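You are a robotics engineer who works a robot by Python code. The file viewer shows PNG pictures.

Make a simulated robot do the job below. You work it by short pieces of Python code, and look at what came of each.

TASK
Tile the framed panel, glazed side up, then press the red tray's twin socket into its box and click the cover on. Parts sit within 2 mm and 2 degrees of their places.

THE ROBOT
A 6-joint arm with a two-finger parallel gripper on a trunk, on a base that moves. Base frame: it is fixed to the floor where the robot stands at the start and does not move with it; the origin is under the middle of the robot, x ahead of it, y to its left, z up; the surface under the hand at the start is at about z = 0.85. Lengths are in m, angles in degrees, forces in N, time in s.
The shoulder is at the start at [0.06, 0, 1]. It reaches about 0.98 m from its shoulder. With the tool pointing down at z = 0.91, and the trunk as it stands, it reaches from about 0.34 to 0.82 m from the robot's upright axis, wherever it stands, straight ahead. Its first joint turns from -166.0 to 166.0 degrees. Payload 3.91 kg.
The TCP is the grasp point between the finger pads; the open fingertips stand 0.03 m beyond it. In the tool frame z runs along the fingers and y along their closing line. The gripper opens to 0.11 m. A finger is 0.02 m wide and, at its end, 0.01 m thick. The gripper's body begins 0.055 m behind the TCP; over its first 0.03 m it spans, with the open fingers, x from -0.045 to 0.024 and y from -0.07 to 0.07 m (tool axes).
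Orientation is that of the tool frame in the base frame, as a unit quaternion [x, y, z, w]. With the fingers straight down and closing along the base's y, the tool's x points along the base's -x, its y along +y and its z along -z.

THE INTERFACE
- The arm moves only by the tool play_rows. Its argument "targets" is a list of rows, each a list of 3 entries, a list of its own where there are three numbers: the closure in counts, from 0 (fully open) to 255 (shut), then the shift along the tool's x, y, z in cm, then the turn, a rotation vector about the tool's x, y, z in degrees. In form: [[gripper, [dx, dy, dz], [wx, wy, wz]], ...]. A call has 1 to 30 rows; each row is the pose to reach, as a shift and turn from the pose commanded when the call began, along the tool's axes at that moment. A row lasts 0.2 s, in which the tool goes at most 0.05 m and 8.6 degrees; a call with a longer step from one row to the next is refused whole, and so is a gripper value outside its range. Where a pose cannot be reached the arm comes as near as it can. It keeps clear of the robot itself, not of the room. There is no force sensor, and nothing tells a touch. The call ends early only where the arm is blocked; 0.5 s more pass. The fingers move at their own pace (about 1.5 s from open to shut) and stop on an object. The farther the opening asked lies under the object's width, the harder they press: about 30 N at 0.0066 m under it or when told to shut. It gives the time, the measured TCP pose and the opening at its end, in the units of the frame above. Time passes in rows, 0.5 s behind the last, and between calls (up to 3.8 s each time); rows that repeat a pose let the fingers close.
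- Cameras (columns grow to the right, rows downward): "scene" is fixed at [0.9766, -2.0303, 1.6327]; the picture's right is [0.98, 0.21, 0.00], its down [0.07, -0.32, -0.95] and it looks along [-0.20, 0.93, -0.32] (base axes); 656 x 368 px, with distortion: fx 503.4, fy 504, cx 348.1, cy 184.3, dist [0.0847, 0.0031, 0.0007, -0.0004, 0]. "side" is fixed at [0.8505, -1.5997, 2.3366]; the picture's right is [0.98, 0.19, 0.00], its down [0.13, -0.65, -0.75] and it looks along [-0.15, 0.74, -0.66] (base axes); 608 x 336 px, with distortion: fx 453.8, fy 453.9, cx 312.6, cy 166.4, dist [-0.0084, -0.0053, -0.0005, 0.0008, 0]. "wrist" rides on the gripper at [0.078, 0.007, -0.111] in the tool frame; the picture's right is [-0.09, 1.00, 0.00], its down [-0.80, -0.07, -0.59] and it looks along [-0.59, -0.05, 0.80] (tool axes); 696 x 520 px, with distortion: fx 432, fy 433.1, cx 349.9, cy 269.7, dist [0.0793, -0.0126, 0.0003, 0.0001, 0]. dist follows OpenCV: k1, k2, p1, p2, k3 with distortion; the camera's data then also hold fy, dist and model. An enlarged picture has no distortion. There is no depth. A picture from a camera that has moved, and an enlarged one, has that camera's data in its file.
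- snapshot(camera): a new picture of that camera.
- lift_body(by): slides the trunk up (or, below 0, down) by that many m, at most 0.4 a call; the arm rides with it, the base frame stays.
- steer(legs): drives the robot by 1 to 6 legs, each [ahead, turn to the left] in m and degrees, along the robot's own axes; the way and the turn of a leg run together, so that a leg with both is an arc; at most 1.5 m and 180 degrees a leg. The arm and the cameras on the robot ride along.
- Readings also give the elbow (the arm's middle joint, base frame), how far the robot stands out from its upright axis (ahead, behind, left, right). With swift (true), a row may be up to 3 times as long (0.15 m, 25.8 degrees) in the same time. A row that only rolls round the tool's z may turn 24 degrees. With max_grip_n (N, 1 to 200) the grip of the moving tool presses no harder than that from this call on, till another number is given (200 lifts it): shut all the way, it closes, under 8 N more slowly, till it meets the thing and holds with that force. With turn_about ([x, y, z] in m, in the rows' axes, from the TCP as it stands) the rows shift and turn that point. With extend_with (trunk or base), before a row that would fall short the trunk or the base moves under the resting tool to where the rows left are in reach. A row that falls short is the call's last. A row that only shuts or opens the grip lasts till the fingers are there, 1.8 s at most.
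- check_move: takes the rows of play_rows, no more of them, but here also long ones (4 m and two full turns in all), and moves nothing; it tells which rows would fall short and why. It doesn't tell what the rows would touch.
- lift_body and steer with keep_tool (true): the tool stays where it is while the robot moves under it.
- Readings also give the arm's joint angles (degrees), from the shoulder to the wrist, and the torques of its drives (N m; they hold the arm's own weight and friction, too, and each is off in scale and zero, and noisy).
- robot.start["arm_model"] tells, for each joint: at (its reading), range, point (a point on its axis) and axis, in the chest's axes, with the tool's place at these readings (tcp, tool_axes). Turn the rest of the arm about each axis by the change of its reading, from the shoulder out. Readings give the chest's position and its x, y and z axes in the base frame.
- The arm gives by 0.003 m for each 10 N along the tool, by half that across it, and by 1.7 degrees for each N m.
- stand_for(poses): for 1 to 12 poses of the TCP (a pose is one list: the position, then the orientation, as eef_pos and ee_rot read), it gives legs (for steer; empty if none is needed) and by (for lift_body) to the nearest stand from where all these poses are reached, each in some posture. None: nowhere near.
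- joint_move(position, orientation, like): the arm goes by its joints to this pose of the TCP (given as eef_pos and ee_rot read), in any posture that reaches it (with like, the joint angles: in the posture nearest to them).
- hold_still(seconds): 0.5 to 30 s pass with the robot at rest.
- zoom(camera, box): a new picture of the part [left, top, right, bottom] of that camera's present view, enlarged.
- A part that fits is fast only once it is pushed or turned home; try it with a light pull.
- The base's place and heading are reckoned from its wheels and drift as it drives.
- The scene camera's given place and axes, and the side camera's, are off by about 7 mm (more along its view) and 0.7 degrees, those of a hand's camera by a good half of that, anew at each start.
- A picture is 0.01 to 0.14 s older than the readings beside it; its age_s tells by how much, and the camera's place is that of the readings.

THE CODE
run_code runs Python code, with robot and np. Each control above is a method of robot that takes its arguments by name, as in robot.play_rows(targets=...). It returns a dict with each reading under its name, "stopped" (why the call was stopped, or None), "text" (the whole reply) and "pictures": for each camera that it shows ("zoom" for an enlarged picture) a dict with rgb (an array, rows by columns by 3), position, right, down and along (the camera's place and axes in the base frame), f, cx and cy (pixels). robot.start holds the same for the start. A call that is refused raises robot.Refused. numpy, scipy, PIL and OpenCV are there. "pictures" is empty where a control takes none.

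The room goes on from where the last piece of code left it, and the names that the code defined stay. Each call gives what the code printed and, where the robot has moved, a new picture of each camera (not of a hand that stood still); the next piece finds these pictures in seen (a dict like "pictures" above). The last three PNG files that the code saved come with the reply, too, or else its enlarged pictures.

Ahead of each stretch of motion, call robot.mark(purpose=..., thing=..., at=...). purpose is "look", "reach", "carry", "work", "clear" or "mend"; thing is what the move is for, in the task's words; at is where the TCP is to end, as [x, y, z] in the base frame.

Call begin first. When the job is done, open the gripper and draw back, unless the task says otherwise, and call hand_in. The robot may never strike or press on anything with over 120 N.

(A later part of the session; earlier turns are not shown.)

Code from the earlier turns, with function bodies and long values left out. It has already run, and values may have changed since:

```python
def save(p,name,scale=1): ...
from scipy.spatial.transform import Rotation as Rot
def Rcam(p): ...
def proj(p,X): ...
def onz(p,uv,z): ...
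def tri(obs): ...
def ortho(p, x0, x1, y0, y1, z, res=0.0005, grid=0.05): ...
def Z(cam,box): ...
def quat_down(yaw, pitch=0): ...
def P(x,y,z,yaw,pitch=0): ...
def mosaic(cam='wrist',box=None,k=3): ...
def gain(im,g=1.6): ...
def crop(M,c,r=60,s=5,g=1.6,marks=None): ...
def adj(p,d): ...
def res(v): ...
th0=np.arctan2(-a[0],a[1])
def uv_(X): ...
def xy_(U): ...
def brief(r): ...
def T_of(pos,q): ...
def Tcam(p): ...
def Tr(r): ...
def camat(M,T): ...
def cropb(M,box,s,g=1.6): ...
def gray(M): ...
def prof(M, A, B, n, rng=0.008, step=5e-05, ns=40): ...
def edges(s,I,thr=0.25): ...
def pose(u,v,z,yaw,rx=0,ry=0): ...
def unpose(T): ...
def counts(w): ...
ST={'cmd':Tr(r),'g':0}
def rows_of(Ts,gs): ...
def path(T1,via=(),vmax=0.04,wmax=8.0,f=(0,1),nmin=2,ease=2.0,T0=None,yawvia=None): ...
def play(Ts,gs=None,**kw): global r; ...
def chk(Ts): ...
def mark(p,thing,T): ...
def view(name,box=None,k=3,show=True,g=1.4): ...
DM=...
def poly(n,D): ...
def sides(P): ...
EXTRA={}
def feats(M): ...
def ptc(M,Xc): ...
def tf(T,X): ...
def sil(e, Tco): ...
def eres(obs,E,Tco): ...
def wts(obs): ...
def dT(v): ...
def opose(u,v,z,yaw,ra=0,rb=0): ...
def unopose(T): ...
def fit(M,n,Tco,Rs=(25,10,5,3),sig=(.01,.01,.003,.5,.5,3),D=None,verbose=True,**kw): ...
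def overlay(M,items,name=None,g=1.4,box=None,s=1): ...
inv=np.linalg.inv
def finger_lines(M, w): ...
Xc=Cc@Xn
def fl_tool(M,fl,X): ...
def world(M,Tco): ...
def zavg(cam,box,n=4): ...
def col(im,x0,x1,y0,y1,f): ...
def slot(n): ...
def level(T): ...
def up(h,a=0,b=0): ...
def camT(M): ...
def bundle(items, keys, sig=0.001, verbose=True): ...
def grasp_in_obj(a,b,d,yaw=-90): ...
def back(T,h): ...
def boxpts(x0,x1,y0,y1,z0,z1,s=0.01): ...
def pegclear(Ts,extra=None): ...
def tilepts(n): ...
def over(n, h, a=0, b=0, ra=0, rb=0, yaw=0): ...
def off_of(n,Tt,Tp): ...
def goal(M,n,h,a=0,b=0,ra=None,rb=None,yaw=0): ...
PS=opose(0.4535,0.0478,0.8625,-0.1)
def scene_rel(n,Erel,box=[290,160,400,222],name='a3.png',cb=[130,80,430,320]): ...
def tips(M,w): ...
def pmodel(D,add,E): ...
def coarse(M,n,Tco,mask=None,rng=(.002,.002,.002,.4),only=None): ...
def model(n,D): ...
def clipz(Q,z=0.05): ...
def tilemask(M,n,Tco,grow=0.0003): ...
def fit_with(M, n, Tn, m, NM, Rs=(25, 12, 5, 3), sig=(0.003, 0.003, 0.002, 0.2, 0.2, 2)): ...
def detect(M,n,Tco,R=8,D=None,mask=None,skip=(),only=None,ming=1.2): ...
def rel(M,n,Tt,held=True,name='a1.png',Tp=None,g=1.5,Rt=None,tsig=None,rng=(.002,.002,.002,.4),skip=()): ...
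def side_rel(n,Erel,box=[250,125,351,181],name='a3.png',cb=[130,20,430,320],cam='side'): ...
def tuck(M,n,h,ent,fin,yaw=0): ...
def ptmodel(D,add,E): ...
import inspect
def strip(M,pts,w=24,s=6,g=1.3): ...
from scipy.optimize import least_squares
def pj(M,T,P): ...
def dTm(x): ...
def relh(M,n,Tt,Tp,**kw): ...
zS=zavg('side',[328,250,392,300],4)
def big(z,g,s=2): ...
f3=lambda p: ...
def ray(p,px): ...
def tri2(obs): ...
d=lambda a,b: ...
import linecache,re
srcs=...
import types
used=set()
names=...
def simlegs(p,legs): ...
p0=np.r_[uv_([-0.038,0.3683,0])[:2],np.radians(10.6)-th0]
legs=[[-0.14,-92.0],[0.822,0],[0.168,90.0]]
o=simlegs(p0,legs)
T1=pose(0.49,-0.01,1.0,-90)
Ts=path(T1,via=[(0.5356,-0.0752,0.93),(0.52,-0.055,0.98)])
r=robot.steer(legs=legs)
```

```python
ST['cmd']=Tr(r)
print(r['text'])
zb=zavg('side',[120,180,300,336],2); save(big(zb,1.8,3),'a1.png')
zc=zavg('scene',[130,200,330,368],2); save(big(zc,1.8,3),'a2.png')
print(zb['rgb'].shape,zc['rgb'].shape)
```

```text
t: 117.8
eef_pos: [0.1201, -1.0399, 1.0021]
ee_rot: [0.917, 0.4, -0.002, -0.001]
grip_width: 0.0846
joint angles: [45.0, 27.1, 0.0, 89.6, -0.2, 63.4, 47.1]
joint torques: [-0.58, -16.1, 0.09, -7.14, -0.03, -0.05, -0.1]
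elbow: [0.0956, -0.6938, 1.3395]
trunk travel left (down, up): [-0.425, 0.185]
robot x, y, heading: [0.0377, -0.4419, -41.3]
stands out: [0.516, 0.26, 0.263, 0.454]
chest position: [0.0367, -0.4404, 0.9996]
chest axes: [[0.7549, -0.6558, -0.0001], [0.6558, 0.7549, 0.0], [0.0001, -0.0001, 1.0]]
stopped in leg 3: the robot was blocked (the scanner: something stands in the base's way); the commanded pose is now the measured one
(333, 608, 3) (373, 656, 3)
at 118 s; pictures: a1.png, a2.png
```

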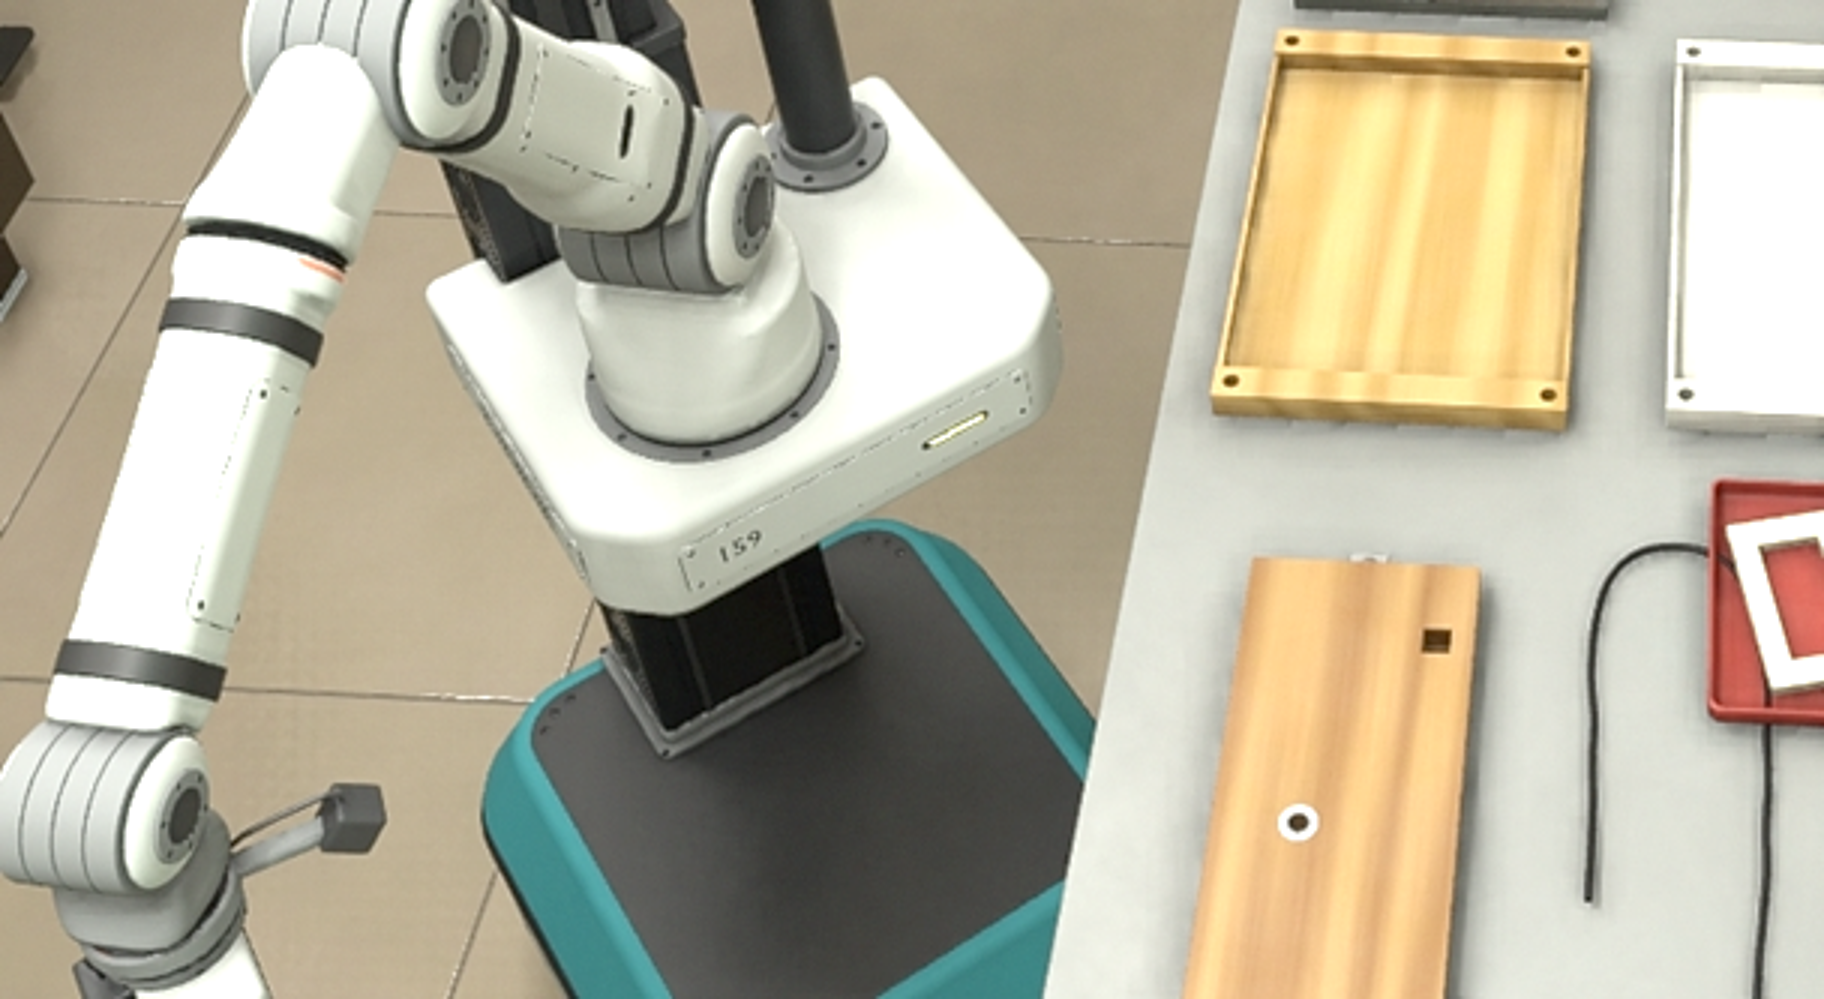

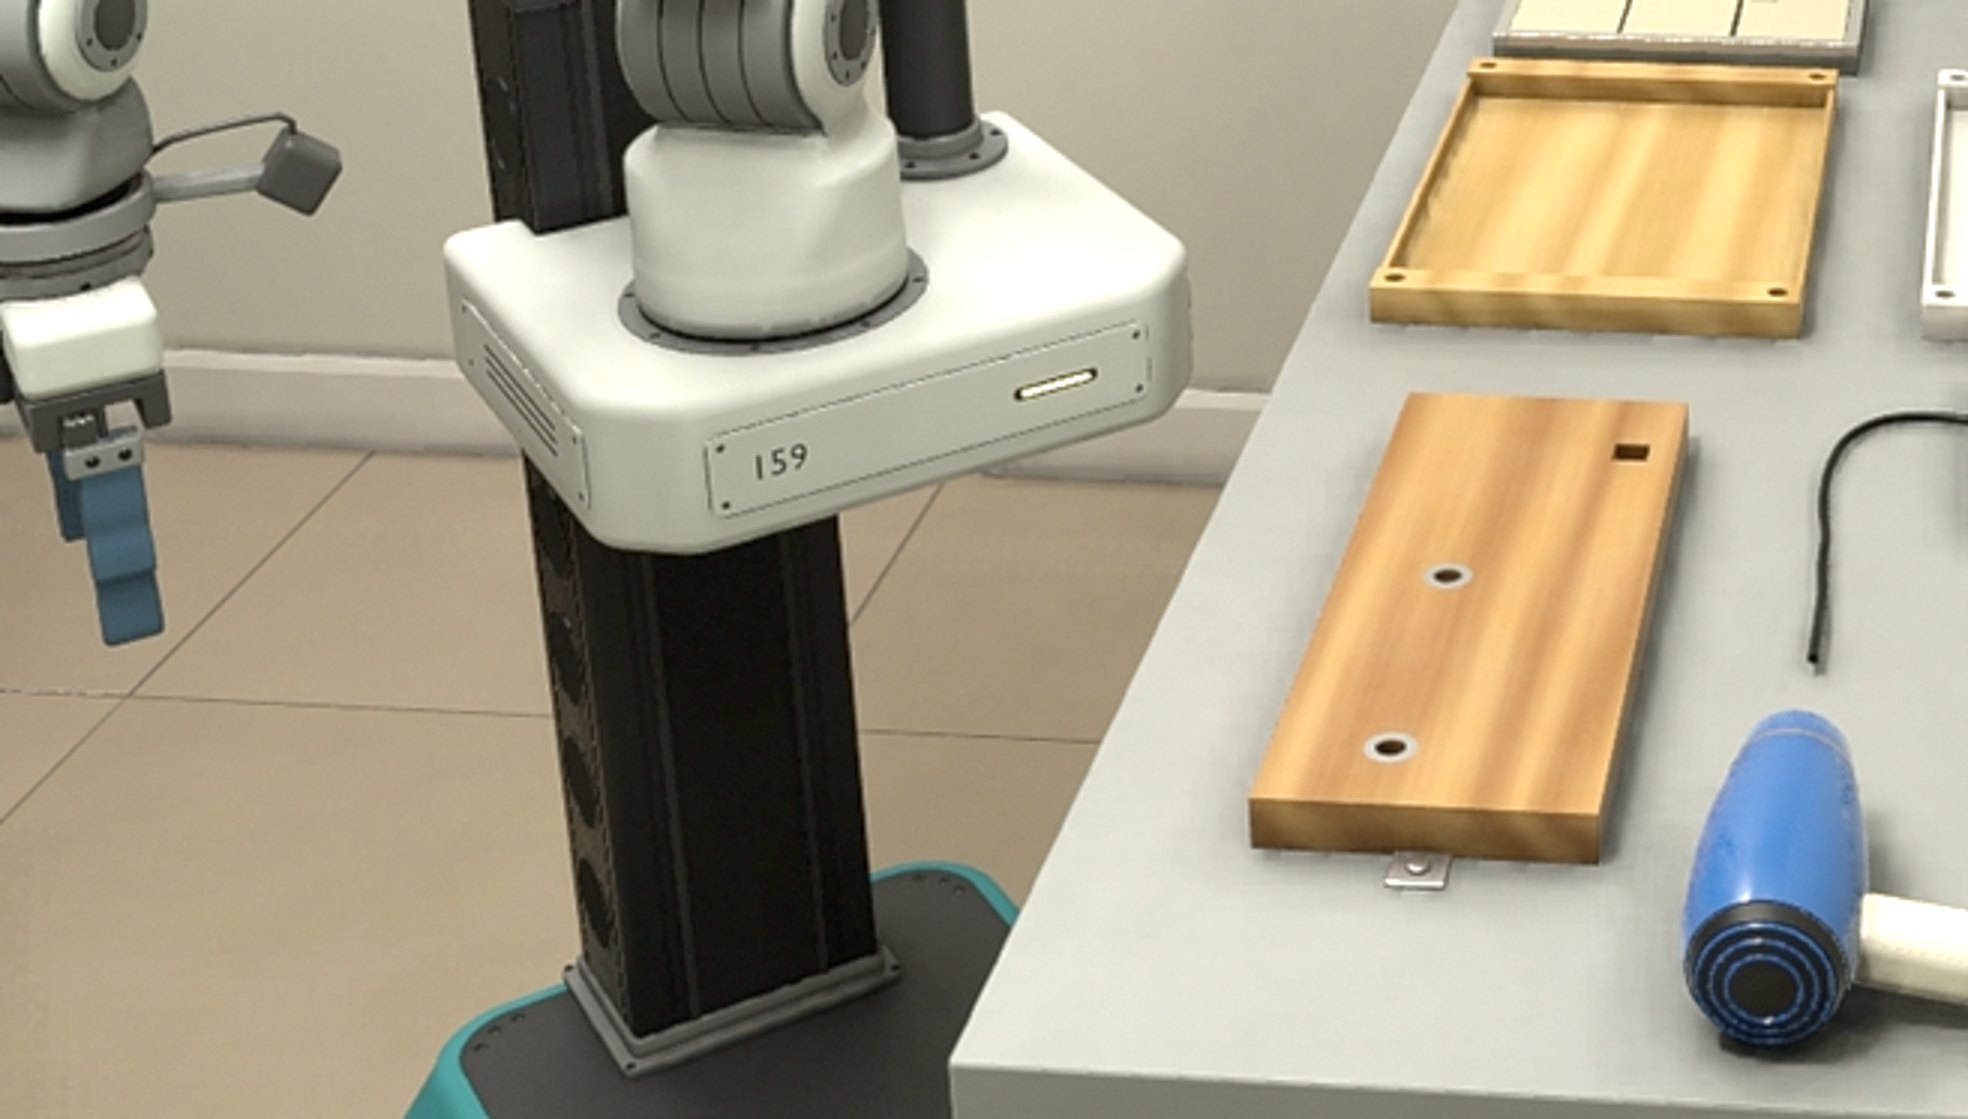

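```python
F_={'footFR':((667,757),(627,1076)),'footFL':((865,645),(902,970)),'footBR':((603,655),(566,968)),'flange':((712,360),(773,295)),'cam':((352,818),(300,172)),
'plateL':((691,553),(720,449)),'plateR':((1018,379),(1136,335)),'plateL2':((702,584),(726,506)),'led':((956,430),(1056,385))}
Q={}
for k,(a_,b_) in F_.items():
    X,e_=tri([(zb,f3(a_)),(zc,f3(b_))]); Q[k]=uv_(X); print(k,Q[k].round(4),e_)
for a_,b_ in (('footFR','footFL'),('plateL','plateR')):
    dd=Q[b_]-Q[a_]; print('heading',np.degrees(np.arctan2(dd[1],dd[0]))-90,'mid',((Q[a_]+Q[b_])/2).round(4))
h=np.radians(-41.0)-th0; ax=uv_([0.0367,-0.4404,0])
print('odom axis',ax,'shoulder',ax[:2]+0.06*np.array([np.cos(h),np.sin(h)]),'cam',uv_(tf(Tr(r),[[0.086,0.007,-0.122]])))
print(robot.start['arm_model'])
```

```text
footFR [-0.1778 -0.4234  0.2696] [array([-0.6,  0.1]), array([ 0.8, -0. ])]
footFL [-0.0384 -0.3139  0.2771] [array([-0.1,  0. ]), array([ 0.1, -0. ])]
footBR [-0.2514 -0.3399  0.2848] [array([-0.2,  0. ]), array([ 0.3, -0. ])]
flange [-0.019  -0.4713  0.8321] [array([-0.,  0.]), array([0., 0.])]
cam [ 0.0091 -0.9938  1.1253] [array([ 0., -0.]), array([-0., -0.])]
plateL [ 0.0011 -0.6108  0.8095] [array([-0.,  0.]), array([0., 0.])]
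plateR [ 0.1824 -0.4589  0.8098] [array([-0.2,  0. ]), array([0.2, 0. ])]
plateL2 [ 0.0015 -0.6108  0.7763] [array([-0.2,  0. ]), array([0.2, 0. ])]
led [ 0.1447 -0.4912  0.7933] [array([-0.1,  0. ]), array([0.1, 0. ])]
heading -51.862999236403766 mid [-0.1081 -0.3687  0.2733]
heading -50.04674765975741 mid [ 0.0918 -0.5349  0.8096]
odom axis [-0.0295 -0.4409  0.    ] shoulder [ 0.0094 -0.4866] cam [[ 0.0355 -0.9982  1.1238]]
{'at': [-38.96, -2.67, 0.0, 111.81, 0.0, 70.86, 38.95], 'range': [[-164.0, 164.0], [-84.0, 118.0], [0.0, 0.0], [2.0, 147.0], [-164.0, 164.0], [-115.0, 115.0], [-172.0, 172.0]], 'point': [[0.06, 0.0, -0.1598], [0.06, 0.0, 0.0002], [0.0556, -0.0036, 0.12], [0.0748, 0.0119, 0.4015], [0.1714, 0.0901, 0.3984], [0.3563, 0.2395, 0.3159], [0.3563, 0.2395, 0.2459]], 'axis': [[0.0, 0.0, -1.0], [-0.6287, 0.7776, 0.0], [0.0, 0.0, 0.0], [-0.6287, 0.7776, 0.0], [0.7347, 0.594, -0.3277], [-0.6287, 0.7776, 0.0], [0.0001, 0.0, -1.0]], 'slides': [False, False, False, False, False, False, False], 'tcp': [0.3563, 0.2395, 0.1109], 'tool_axes': [[-1.0, -0.0001, -0.0001], [-0.0001, 1.0, 0.0], [0.0001, 0.0, -1.0]]}
at 118 s; pictures: none, as the robot has not moved
```

```python
legs=[[-0.02,22.0],[0.108,27.6]]
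o=simlegs([-0.057,-0.43,np.radians(-49.6)],legs); print(o[-1],(o[:,0]+0.26*(abs(np.cos(o[:,2]))+abs(np.sin(o[:,2]))))[::20].round(3))
robot.mark(purpose='reach',thing='twin socket in the red tray',at=[float(x) for x in xy_([0.82,-0.685,0.905])])
r=robot.steer(legs=legs); brief(r)
print(uv_([*r['robot x, y, heading'][:2],0]), unpose(Tr(r)), r['chest position'], r['chest axes'])
ST['cmd']=Tr(r)
```

```text
[ 0.0313 -0.4431 -0.      0.2913] [0.309 0.308 0.304 0.297 0.289 0.279 0.286 0.291 0.293 0.294]
{'stopped': None, 't': 120.9, 'eef_pos': [0.6397, -0.7876, 1.002], 'ee_rot': [0.667, 0.745, -0.002, -0.001], 'grip_width': 0.0846, 'joint angles': [45.0, 27.0, 0.0, 89.6, -0.2, 63.4, 47.1], 'joint torques': [-0.16, -15.93, 0.04, -7.26, 0.01, 0.04, -0.11], 'robot x, y, heading': [0.1268, -0.4614, 8.5], 'stands out': [0.516, 0.26, 0.263, 0.454]}
[ 0.0564 -0.4752  0.    ] [  0.5148  -0.8743   1.002  -92.2704   0.2472  -0.0675] [0.1298, -0.4586, 0.9996] [[0.9895, 0.1446, -0.0004], [-0.1446, 0.9895, 0.0002], [0.0004, -0.0001, 1.0]]
at 121 s; pictures: scene, wrist, side
```

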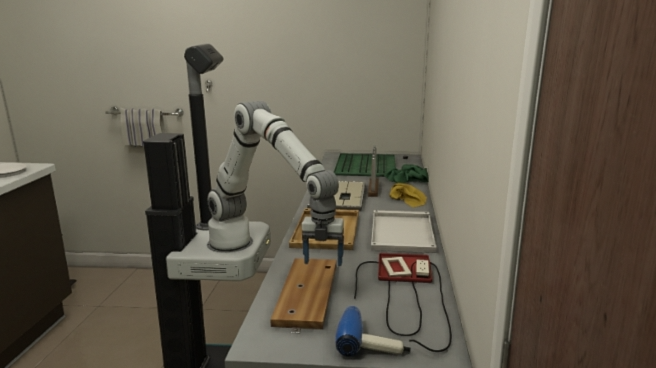

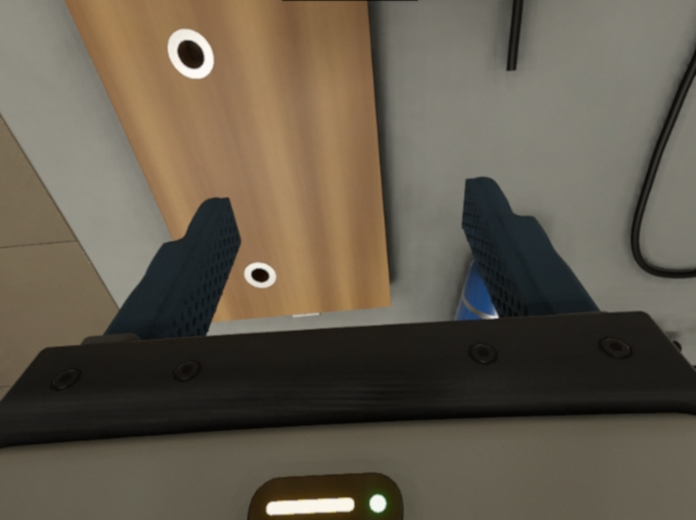

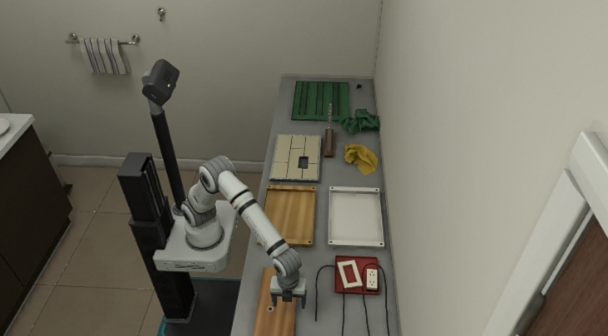

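```python
M50=view('M50',show=True)
R1,e_=tri([(zb,f3((1298,822))),(zc,f3((1448,576)))]); print(uv_(R1),e_)
CE,e_=tri([(zb,f3((1589,902))),(zc,f3((1813,661)))]); print(uv_(CE),e_)
R2=onz(zc,[f3((1390,747))],R1[2])[0]; BC=onz(zc,[f3((1599,814))],R1[2])[0]; print(uv_(R2),uv_(BC))
```

```text
M50 cam in tool [ 0.08    0.0065 -0.1136] [-27.7238 -30.1595  91.5226] tool by cam [  0.5147  -0.8726   1.0048 -92.2245   0.1403  -0.1824]
[ 0.4191 -0.8212  0.8729] [array([ 0.1, -0. ]), array([-0.1,  0. ])]
[ 0.585  -0.8533  0.8569] [array([-0.1,  0. ]), array([ 0.1, -0. ])]
[ 0.4185 -0.961   0.8729] [ 0.5093 -1.0019  0.8729]
at 121 s; pictures: M50.png
```

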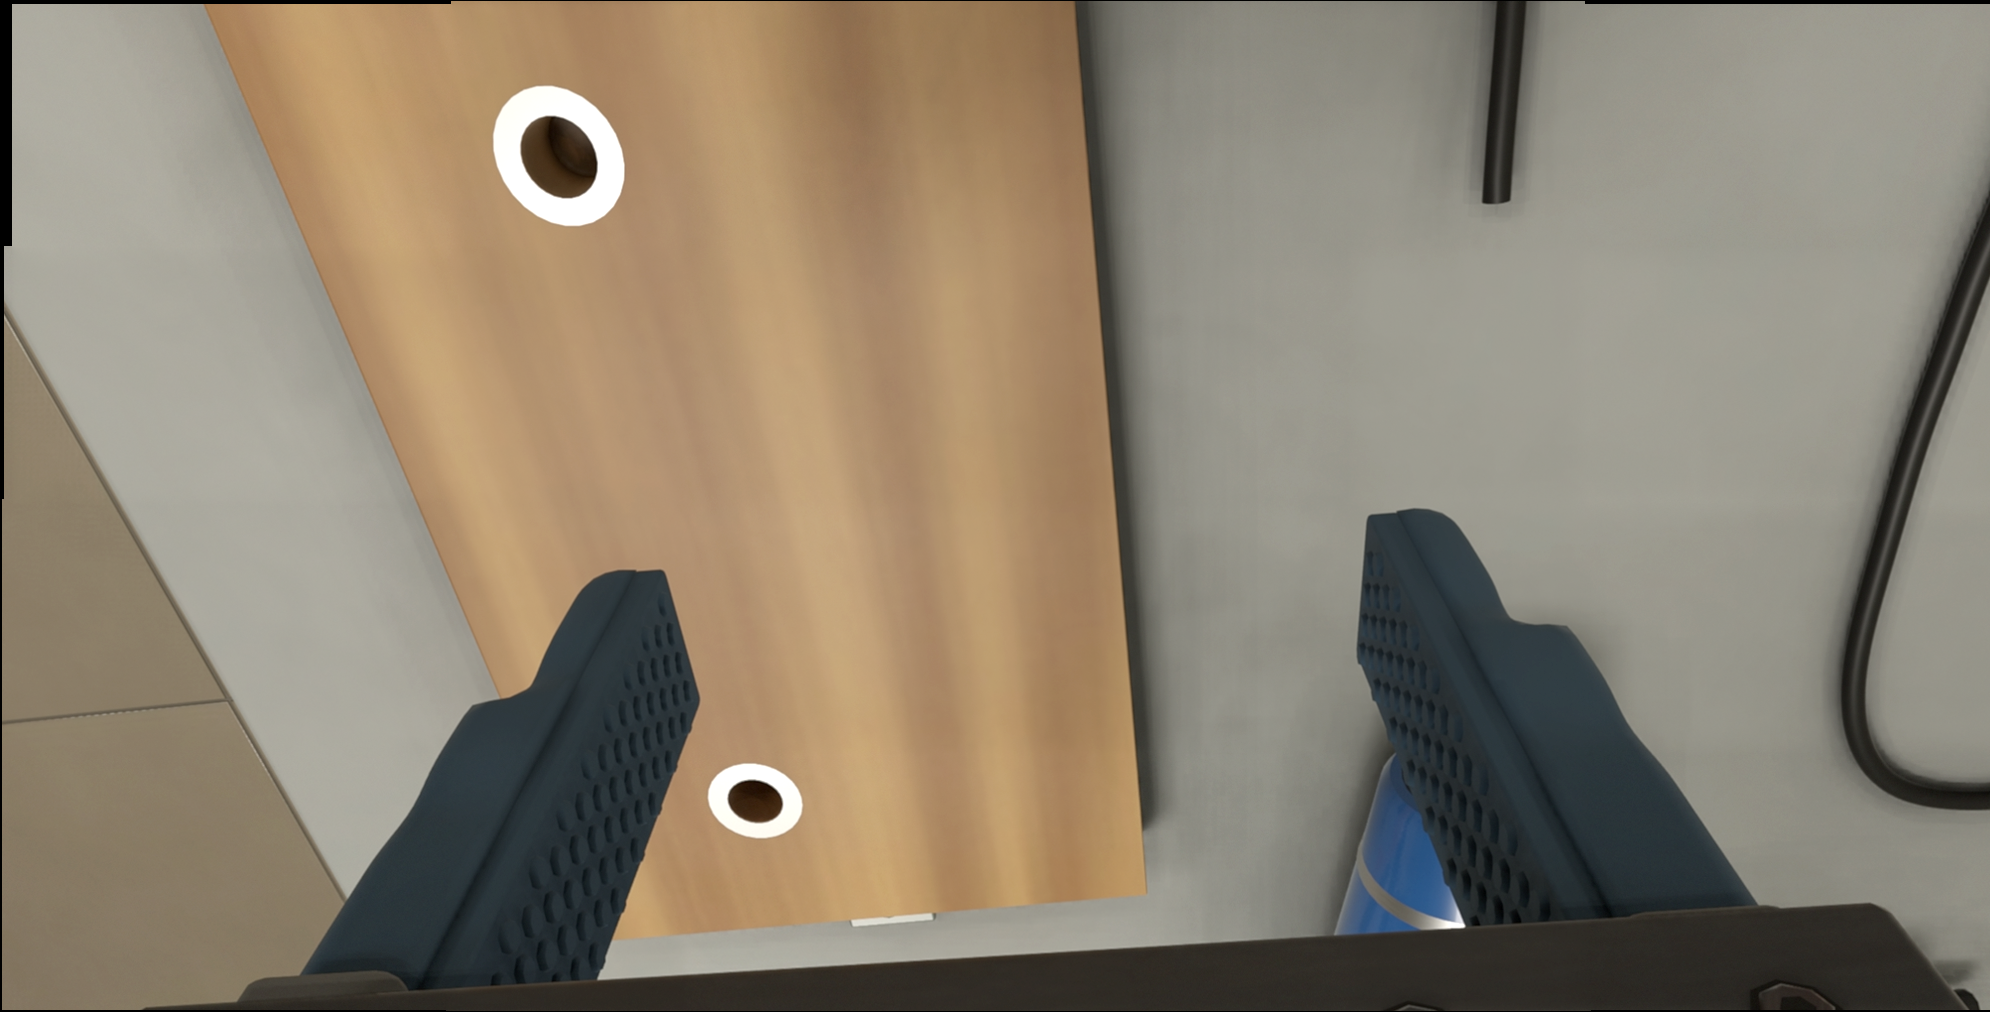

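```python
Mc=dict(M50); Tc_=camT(M50); Mc.update(position=Tc_[:3,3],right=Tc_[:3,0],down=Tc_[:3,1],along=Tc_[:3,2])
A_=np.array([R1,R2,BC,CE]); px=[(559,156),(755,801),(1147,893),(1496,203)]
for dz in (0,):
    B_=np.array([onz(Mc,[p],a[2]+dz)[0] for p,a in zip(px,A_)]); print(uv_(B_).round(4),(uv_(B_)-uv_(A_)).round(4))
def drift(x):
    T=np.eye(4); T[:3,:3]=Rot.from_euler('z',x[2]).as_matrix(); c=A_.mean(0); T[:3,3]=c-T[:3,:3]@c+[x[0],x[1],x[3]]; return T
s=least_squares(lambda x:np.r_[(proj(Mc,tf(drift(x),A_))-px).ravel()/3,x[3]/0.001],np.zeros(4),x_scale=1e-3); DR=drift(s.x)
print(s.x[:2],np.degrees(s.x[2]),s.x[3],s.fun.round(1))
SK0=opose(0.7921,-0.6762,0.8797,-3.54); CV0=opose(0.7093,-0.6453,0.861,13.5)
SKW=DR@SK0; CVW=DR@CV0; PW2=DR@PS
print('socket',unopose(SKW),'cover',unopose(CVW),'panel',unopose(PW2))
sh=np.array(r['chest position'])+0.06*np.array(r['chest axes'][0]); print('shoulder',uv_(sh),np.linalg.norm((SKW[:3,3]-sh)[:2]))
GS=SKW@grasp_in_obj(0,0,0.005); print(unpose(GS))
Ts=path(GS@np.eye(4),via=[(0.66,-0.79,0.985),tuple(unpose(GS)[:2]+[-0.005,0])+(0.955,),tuple(unpose(GS)[:2])+(0.93,)])
for T in Ts: print(unpose(T).round(3))
chk(Ts)
```

```text
[[ 0.4401 -0.8313  0.8729]
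 [ 0.4392 -0.9714  0.8729]
 [ 0.529  -1.0112  0.8729]
 [ 0.6051 -0.8628  0.8569]] [[ 0.0209 -0.0101  0.    ]
 [ 0.0207 -0.0104  0.    ]
 [ 0.0197 -0.0093  0.    ]
 [ 0.0201 -0.0095  0.    ]]
[ 0.0217 -0.0069] 0.03910236258377675 -0.000506456007489561 [-0.7  0.  -0.3 -0.8  1.1  0.2  0.2  0.6 -0.5]
socket [ 0.8124 -0.6861  0.8792 -3.5009 -0.      0.    ] cover [ 0.7296 -0.6552  0.8605 13.5391 -0.      0.    ] panel [ 0.4733  0.0377  0.862  -0.0609 -0.      0.    ]
shoulder [ 0.1198 -0.4731  0.9996] 0.7245624883723457
[  0.8124  -0.6861   0.9042 -93.5009   0.       0.    ]
[  0.523  -0.869   1.001 -92.301   0.241  -0.066]
[  0.549  -0.854   0.998 -92.393   0.222  -0.061]
[  0.583  -0.834   0.994 -92.516   0.198  -0.054]
[  0.616  -0.814   0.989 -92.64    0.173  -0.047]
[  0.65   -0.793   0.984 -92.763   0.148  -0.041]
[  0.683  -0.772   0.979 -92.886   0.124  -0.034]
[  0.716  -0.75    0.973 -93.009   0.099  -0.027]
[  0.748  -0.728   0.967 -93.132   0.074  -0.02 ]
[  0.78   -0.706   0.959 -93.255   0.049  -0.014]
[  0.81   -0.686   0.944 -93.378   0.025  -0.007]
[  0.812  -0.686   0.914 -93.47    0.006  -0.002]
[  0.812  -0.686   0.904 -93.501   0.      0.   ]
12 every row is in reach
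at 121 s; pictures: scene, wrist, side
```

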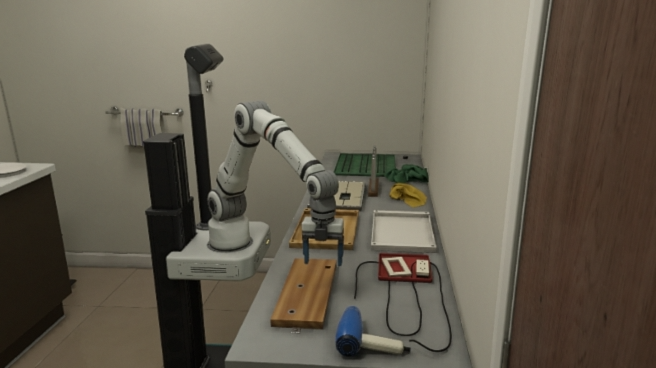

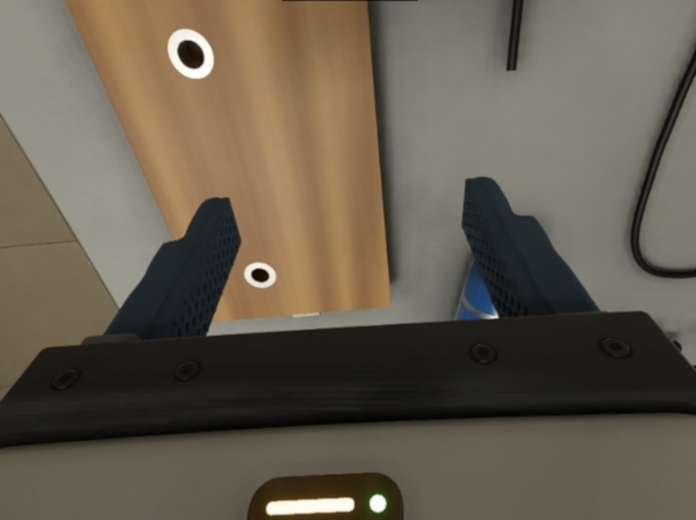

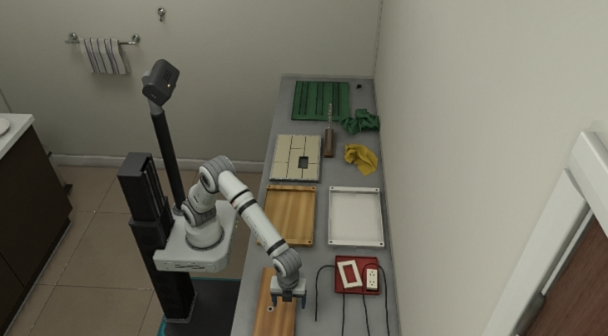

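```python
GS=SKW@grasp_in_obj(0,0,0.004)
Ts=path(GS,via=[(0.66,-0.79,0.985),tuple(unpose(GS)[:2]+[-0.005,0])+(0.955,),tuple(unpose(GS)[:2])+(0.93,)])
mark('reach','twin socket',GS)
play(Ts,counts(0.056))
M51=view('M51',show=True)
zS2=zavg('side',[328,230,400,300],2); zC2=zavg('scene',[374,200,460,288],2)
save(np.concatenate([big(zS2,1.3,1)[:333,:600],big(zC2,1.3,1)[:333,:600]],1),'a2.png')
```

```text
cmd  [  0.8124  -0.6861   0.9052 -93.5009   0.       0.    ]
read [  0.8119  -0.6821   0.9056 -93.3264   0.0074  -0.1619] w 0.0565 t 123.8
q [16.5, 58.1, 0.0, 48.5, -0.2, 73.5, 76.5] tau [-0.17, -23.16, 0.14, -7.36, 0.04, -0.13, -0.12] chest [0.1296, -0.4584, 0.9997]
M51 cam in tool [ 0.0769  0.0079 -0.1127] [-27.6014 -30.2699  91.3657] tool by cam [  0.8128  -0.6835   0.9075 -93.1805   0.0868  -0.2739]
at 124 s; pictures: scene, wrist, side, M51.png, a2.png
```

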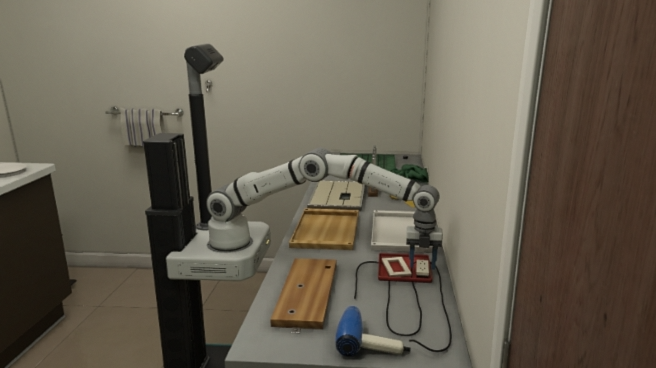

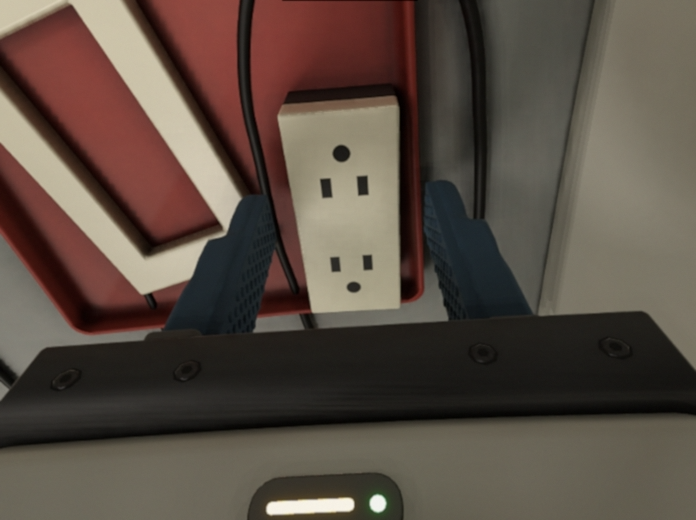

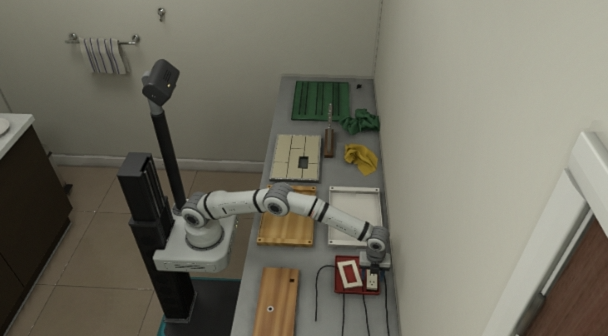

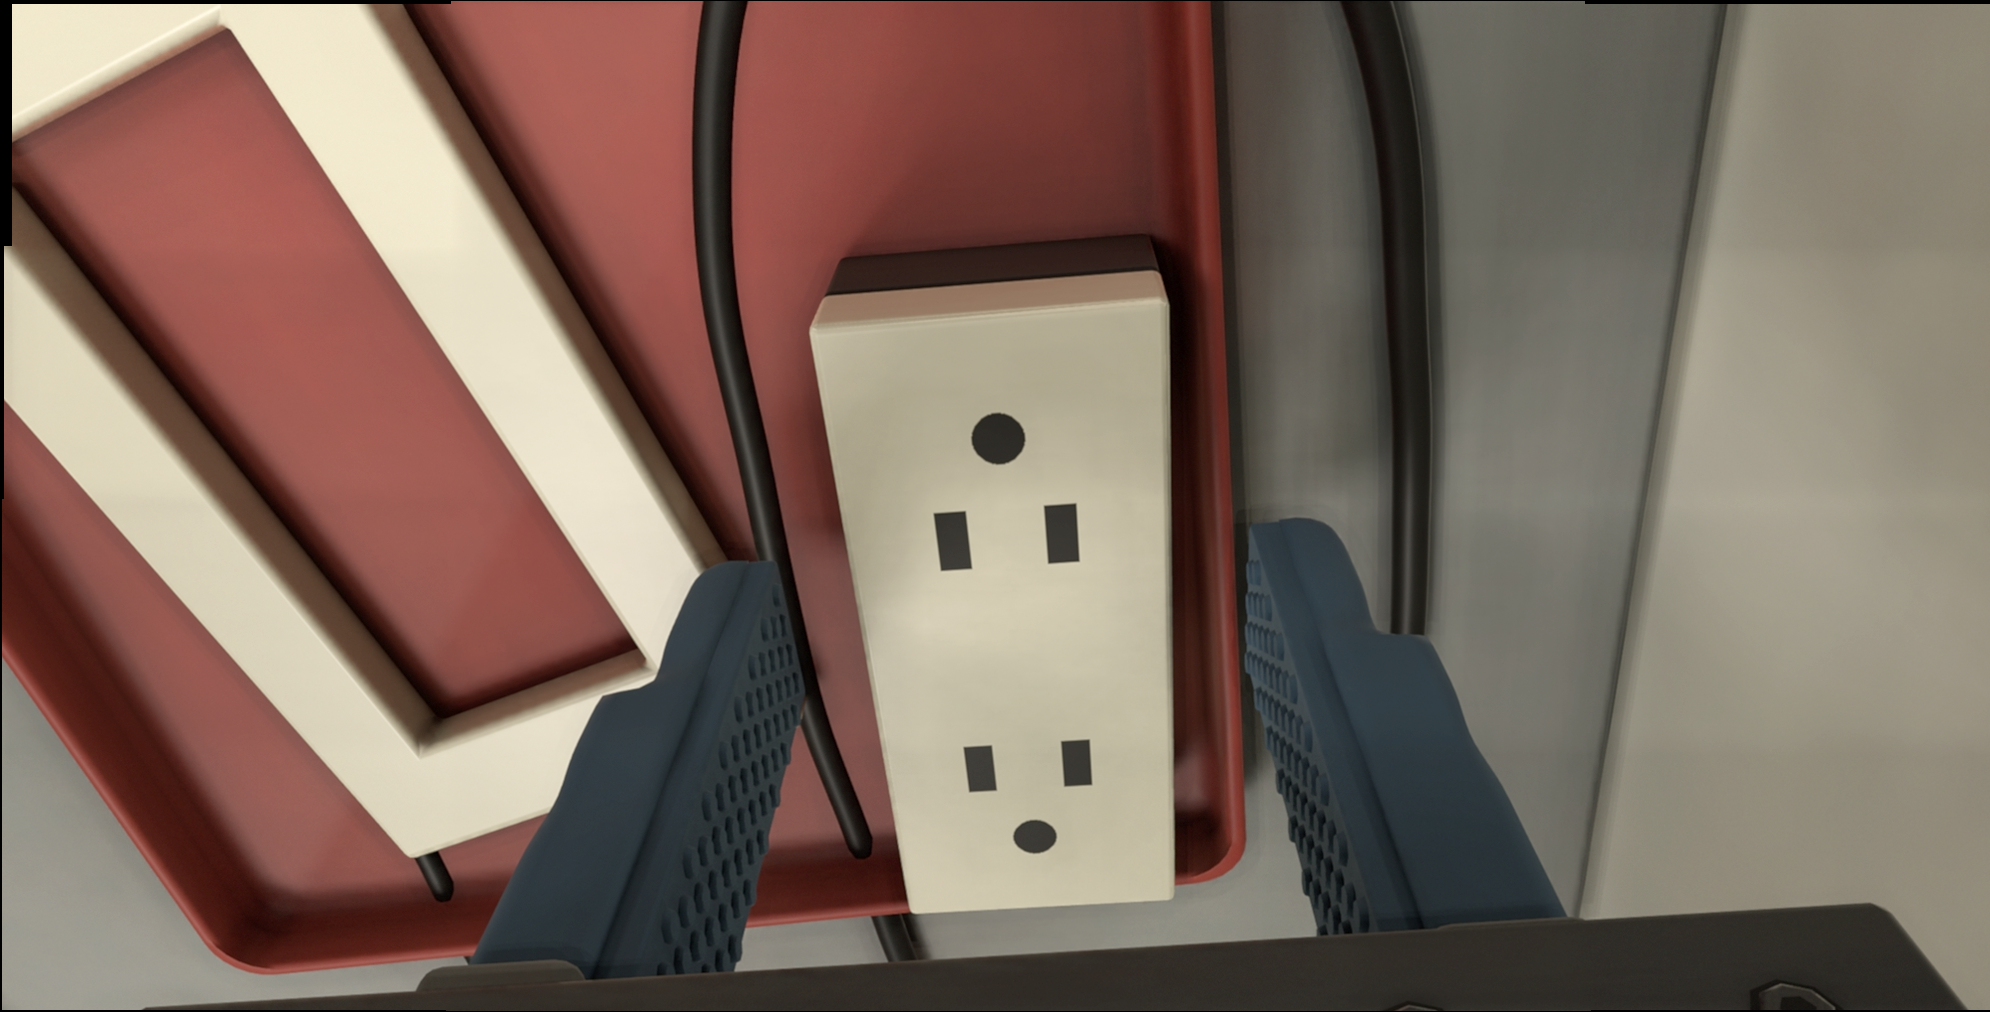

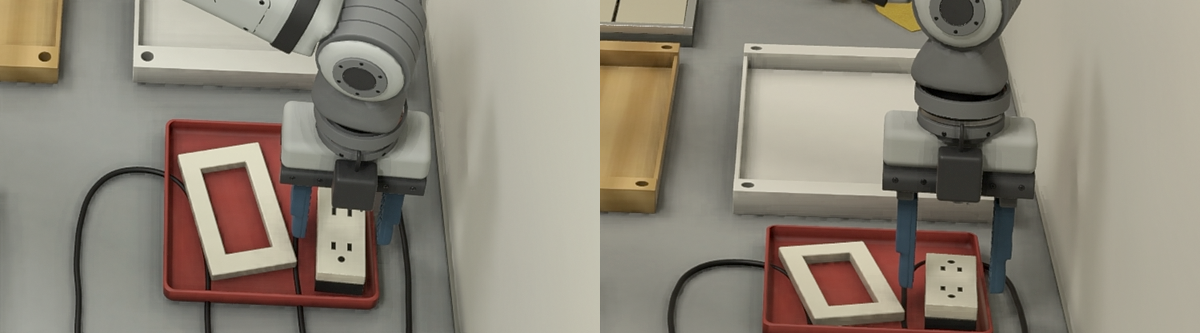

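```python
DM.update(sW=0.038,sL=0.084,sH=0.026,swh=0.0105,srho=0.0007,sa=0.0063,sw=0.0036,sb=0.017,sl=0.007,sz=0.0001)
def rect(a,b,ca=0,cb=0): return [(ca-a,cb-b),(ca+a,cb-b),(ca+a,cb+b),(ca-a,cb+b)]
def kslots(D,add,E):
    for j,(sa_,sb_) in enumerate(((-1,-1),(1,-1),(1,1),(-1,1))):
        for i,(a,b,nn) in enumerate(sides(rect(D['sw']/2,D['sl']/2,sa_*D['sa'],sb_*D['sb']))): add(('s%d'%j,i),a,b,nn,D['sz'],0,0,'g',1)
    return E
def kmodel(D,add,E):
    for i,(a,b,nn) in enumerate(sides(rect(D['sW']/2,D['sL']/2))):
        add((i,'t'),a,b,nn,0,D['srho'],-1,'g',-1); add((i,'w'),a,b,nn,-D['swh'],0,1,'g',-1); add((i,'b'),a,b,nn,-D['sH'],0,1,'r',1)
    return kslots(D,add,E)
EXTRA['K']=kmodel; EXTRA['Ks']=kslots
# start from hand-picked corners
Pk=np.array([[-.019,.042,0],[.019,.042,0],[.019,-.042,0],[-.019,-.042,0]]); pk=np.array([[809,329],[1170,301],[1174,899],[909,914]])
T0=inv(camT(M51))@SKW
s=least_squares(lambda x:np.r_[(ptc(M51,tf(T0@dT(x),Pk))-pk).ravel()/2,x/[.01,.01,.003,.005,.005,.05]],np.zeros(6),x_scale=1e-3); Tk=T0@dT(s.x); print(s.x.round(4),s.fun.round(1))
def onface(M,T,px,z=0):
    Ti=inv(T); d_=np.c_[(np.array(px)[:,0]-M['cx'])/M['f'],(np.array(px)[:,1]-M['cy'])/M['f'],np.ones(len(px))]@Ti[:3,:3].T; o=Ti[:3,3]
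    return o+d_*((z-o[2])/d_[:,2])[:,None]
print((onface(M51,Tk,[(934,514),(965,511),(971,568),(941,571),(1045,506),(1076,503),(1079,561),(1049,563),(964,747),(991,745),(997,790),(970,792),(1061,742),(1089,740),(1092,784),(1064,786),(998,438),(1035,836)])*1000).round(2))
```

```text
[-0.     -0.0042  0.0002  0.0027  0.0005 -0.0101] [ 0.5 -0.4 -0.6 -0.1 -0.4  0.4  0.5  0.2 -0.  -0.4  0.1  0.5  0.1 -0.2]
[[ -8.33  19.87   0.  ]
 [ -4.71  19.97   0.  ]
 [ -4.74  12.64   0.  ]
 [ -8.34  12.51   0.  ]
 [  4.57  19.91   0.  ]
 [  8.16  20.01   0.  ]
 [  8.14  12.61   0.  ]
 [  4.57  12.61   0.  ]
 [ -8.21 -13.17   0.  ]
 [ -4.65 -13.12   0.  ]
 [ -4.51 -20.51   0.  ]
 [ -8.16 -20.58   0.  ]
 [  4.52 -13.32   0.  ]
 [  8.18 -13.28   0.  ]
 [  8.27 -20.46   0.  ]
 [  4.51 -20.51   0.  ]
 [ -0.14  28.44   0.  ]
 [  0.04 -28.81   0.  ]]
at 124 s; pictures: none, as the robot has not moved
```

```python
DM.update(sa=0.0064,sw=0.0036,sb=0.01655,sl=0.0073)
Tk,ok=fit(M51,'K',Tk,Rs=(8,5,3),sig=(.002,.002,.002,.3,.3,1))
it=[['K',Tk,ok]]
def bundle2(items,keys,sig=0.001,tilt=0.002):
    D0=np.array([DM[k] for k in keys])
    def res(x):
        D=dict(DM); D.update(zip(keys,D0+x[:len(keys)])); r_=[x[:len(keys)]/sig]
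        for i,(n,T,o) in enumerate(items):
            d_=x[len(keys)+6*i:][:6]; r_+=[eres(o,model(n,D),T@dT(d_))*wts(o)/0.00004,d_/np.array([.005,.005,.005,tilt,tilt,.02])]
        return np.concatenate(r_)
    s=least_squares(res,np.zeros(len(keys)+6*len(items)),loss='soft_l1',x_scale=1e-3)
    DM.update(zip(keys,D0+s.x[:len(keys)]))
    for i,it in enumerate(items): it[1]=it[1]@dT(s.x[len(keys)+6*i:][:6])
    print({k:round(DM[k]*1000,2) for k in keys})
bundle2(it,['sa','sw','sb','sl','swh','sH','sL'],tilt=0.004)
Tk,ok=fit(M51,'K',it[0][1],Rs=(3,2),sig=(.002,.002,.002,.3,.3,1))
overlay(M51,[('K',Tk,ok)],'a1.png',box=[700,200,1340,960],s=2)
print(unopose(world(M51,Tk)), 'in tool',((Xc@Tk)[:3,3]*1000).round(2), Rot.from_matrix((Xc@Tk@grasp_in_obj(0,0,0))[:3,:3]).as_rotvec(degrees=True))
```

```text
K fit: 0t[64]-0.01/+0.02 1t[156]+0.01/-0.02 2w[64]+0.05/+0.04 2b[64]+0.03/+0.02 3t[156]-0.09/-0.03 s00[6]+0.00/+0.01 s01[11]+0.08/+0.08 s02[6]+0.04/+0.04 s03[11]-0.01/-0.01 s10[6]+0.01/+0.01 s11[11]-0.04/-0.04 s12[6]+0.03/+0.03 s13[11]+0.11/+0.11 s20[6]+0.16/+0.16 s21[11]-0.06/-0.06 s22[6]-0.12/-0.12 s23[11]+0.13/+0.13 s30[6]+0.17/+0.16 s31[11]+0.08/+0.08 s32[6]-0.12/-0.12 s33[11]-0.01/-0.01
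{'sa': np.float64(6.34), 'sw': np.float64(3.68), 'sb': np.float64(16.48), 'sl': np.float64(7.36), 'swh': np.float64(11.11), 'sH': np.float64(26.58), 'sL': np.float64(84.0)}
K fit: 0t[64]-0.00/-0.01 1t[156]+0.03/+0.00 2w[64]+0.01/-0.01 2b[64]+0.01/-0.01 3t[156]-0.06/+0.00 s00[6]+0.01/+0.01 s01[11]-0.02/-0.02 s02[6]-0.01/-0.01 s03[11]+0.02/+0.02 s10[6]+0.01/+0.01 s11[11]-0.01/-0.01 s12[6]-0.01/-0.00 s13[11]+0.01/+0.01 s20[6]+0.00/-0.00 s21[11]-0.02/-0.02 s22[6]-0.00/-0.01 s23[11]+0.02/+0.03 s30[6]+0.01/+0.01 s31[11]-0.01/-0.02 s32[6]-0.01/-0.01 s33[11]+0.02/+0.02
[ 0.8121 -0.6896  0.8807 -3.9857  0.6654 -0.2098] in tool [-3.6  -0.03 24.48] [-0.2126  0.6645  0.4848]
at 124 s; pictures: a1.png
```

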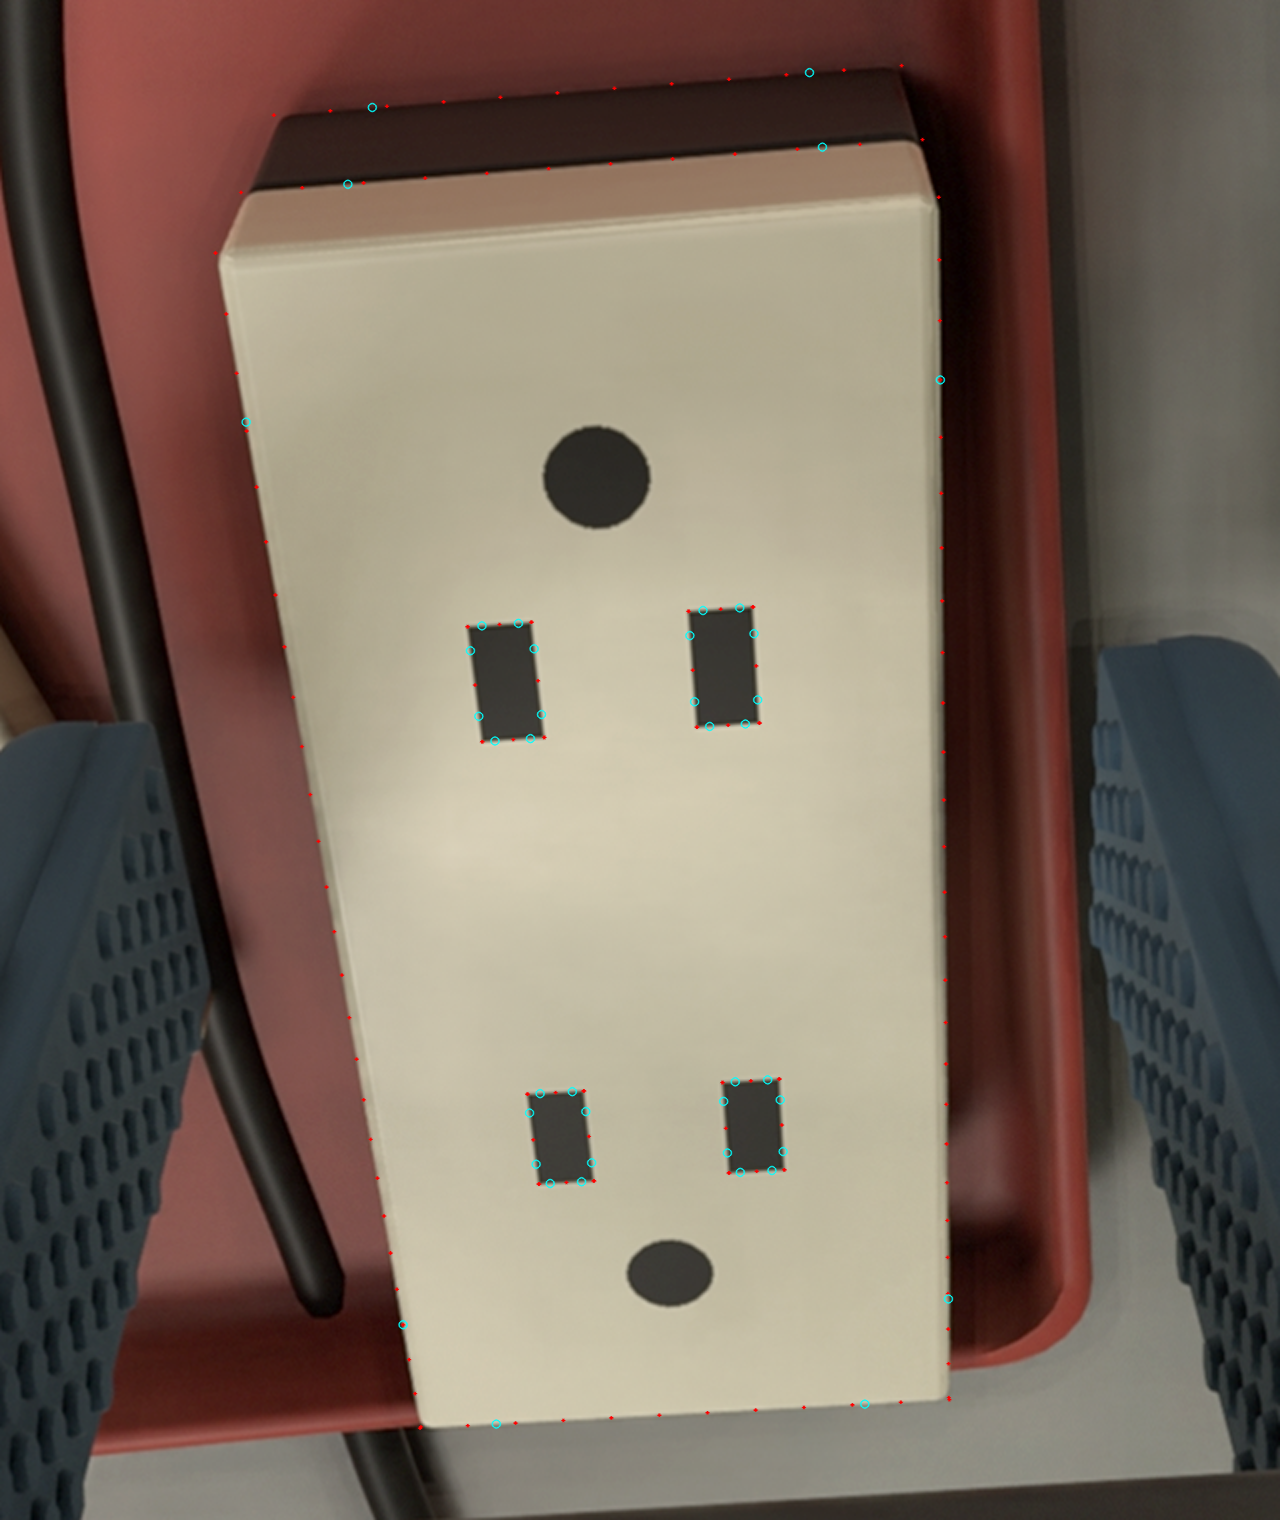

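```python
G=ST['cmd']@dTm(np.array([-3.6,-0.1,-0.9,0,0,0.45]))
print(unpose(G))
play([G,G.copy(),G.copy()],[counts(0.050),counts(0.030),counts(0.030)])
M52=view('M52',show=False)
Tk2,ok=fit(M52,'K',inv(camT(M52))@world(M51,Tk),Rs=(14,8,4,2),sig=(.002,.002,.002,.3,.3,1))
overlay(M52,[('K',Tk2,ok)],'a1.png',box=[600,150,1440,960],s=2)
print(unopose(world(M52,Tk2)), 'in tool',((Xc@Tk2)[:3,3]*1000).round(2), Rot.from_matrix((Xc@Tk2@grasp_in_obj(0,0,0))[:3,:3]).as_rotvec(degrees=True))
```

```text
[  0.8121  -0.6896   0.9061 -93.9509   0.       0.    ]
cmd  [  0.8121  -0.6896   0.9061 -93.9509   0.       0.    ]
read [  0.8115  -0.6872   0.9063 -93.8121   0.253   -0.2327] w 0.037 t 125.1
q [16.9, 58.2, 0.0, 48.0, -0.2, 73.8, 76.7] tau [-0.46, -22.71, 0.04, -7.12, 0.05, -0.21, -0.08] chest [0.1295, -0.4584, 0.9997]
M52 cam in tool [ 0.0789  0.005  -0.1129] [-27.7385 -29.9217  91.4586] tool by cam [  0.8103  -0.6862   0.9082 -93.6328   0.0203  -0.218 ]
K fit: 0t[64]-0.00/-0.01 1t[100]+0.04/+0.01 2w[64]+0.02/-0.01 2b[64]+0.01/-0.01 3t[124]-0.05/+0.02 s00[6]+0.01/+0.01 s01[11]-0.02/-0.01 s02[6]-0.00/-0.00 s03[11]+0.02/+0.02 s10[6]+0.01/+0.00 s11[11]-0.00/-0.00 s12[6]+0.00/+0.01 s13[11]+0.01/+0.01 s20[6]+0.01/+0.01 s21[11]-0.02/-0.02 s22[6]+0.00/+0.00 s23[11]+0.03/+0.03 s30[6]+0.02/+0.01 s31[11]-0.02/-0.01 s32[6]-0.01/-0.01 s33[11]+0.02/+0.02
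[ 0.8122 -0.6888  0.8806 -3.9381  0.6203 -0.2044] in tool [ 0.84  0.07 25.52] [-0.2043  0.6203 -0.0128]
at 125 s; pictures: scene, wrist, side, a1.png
```

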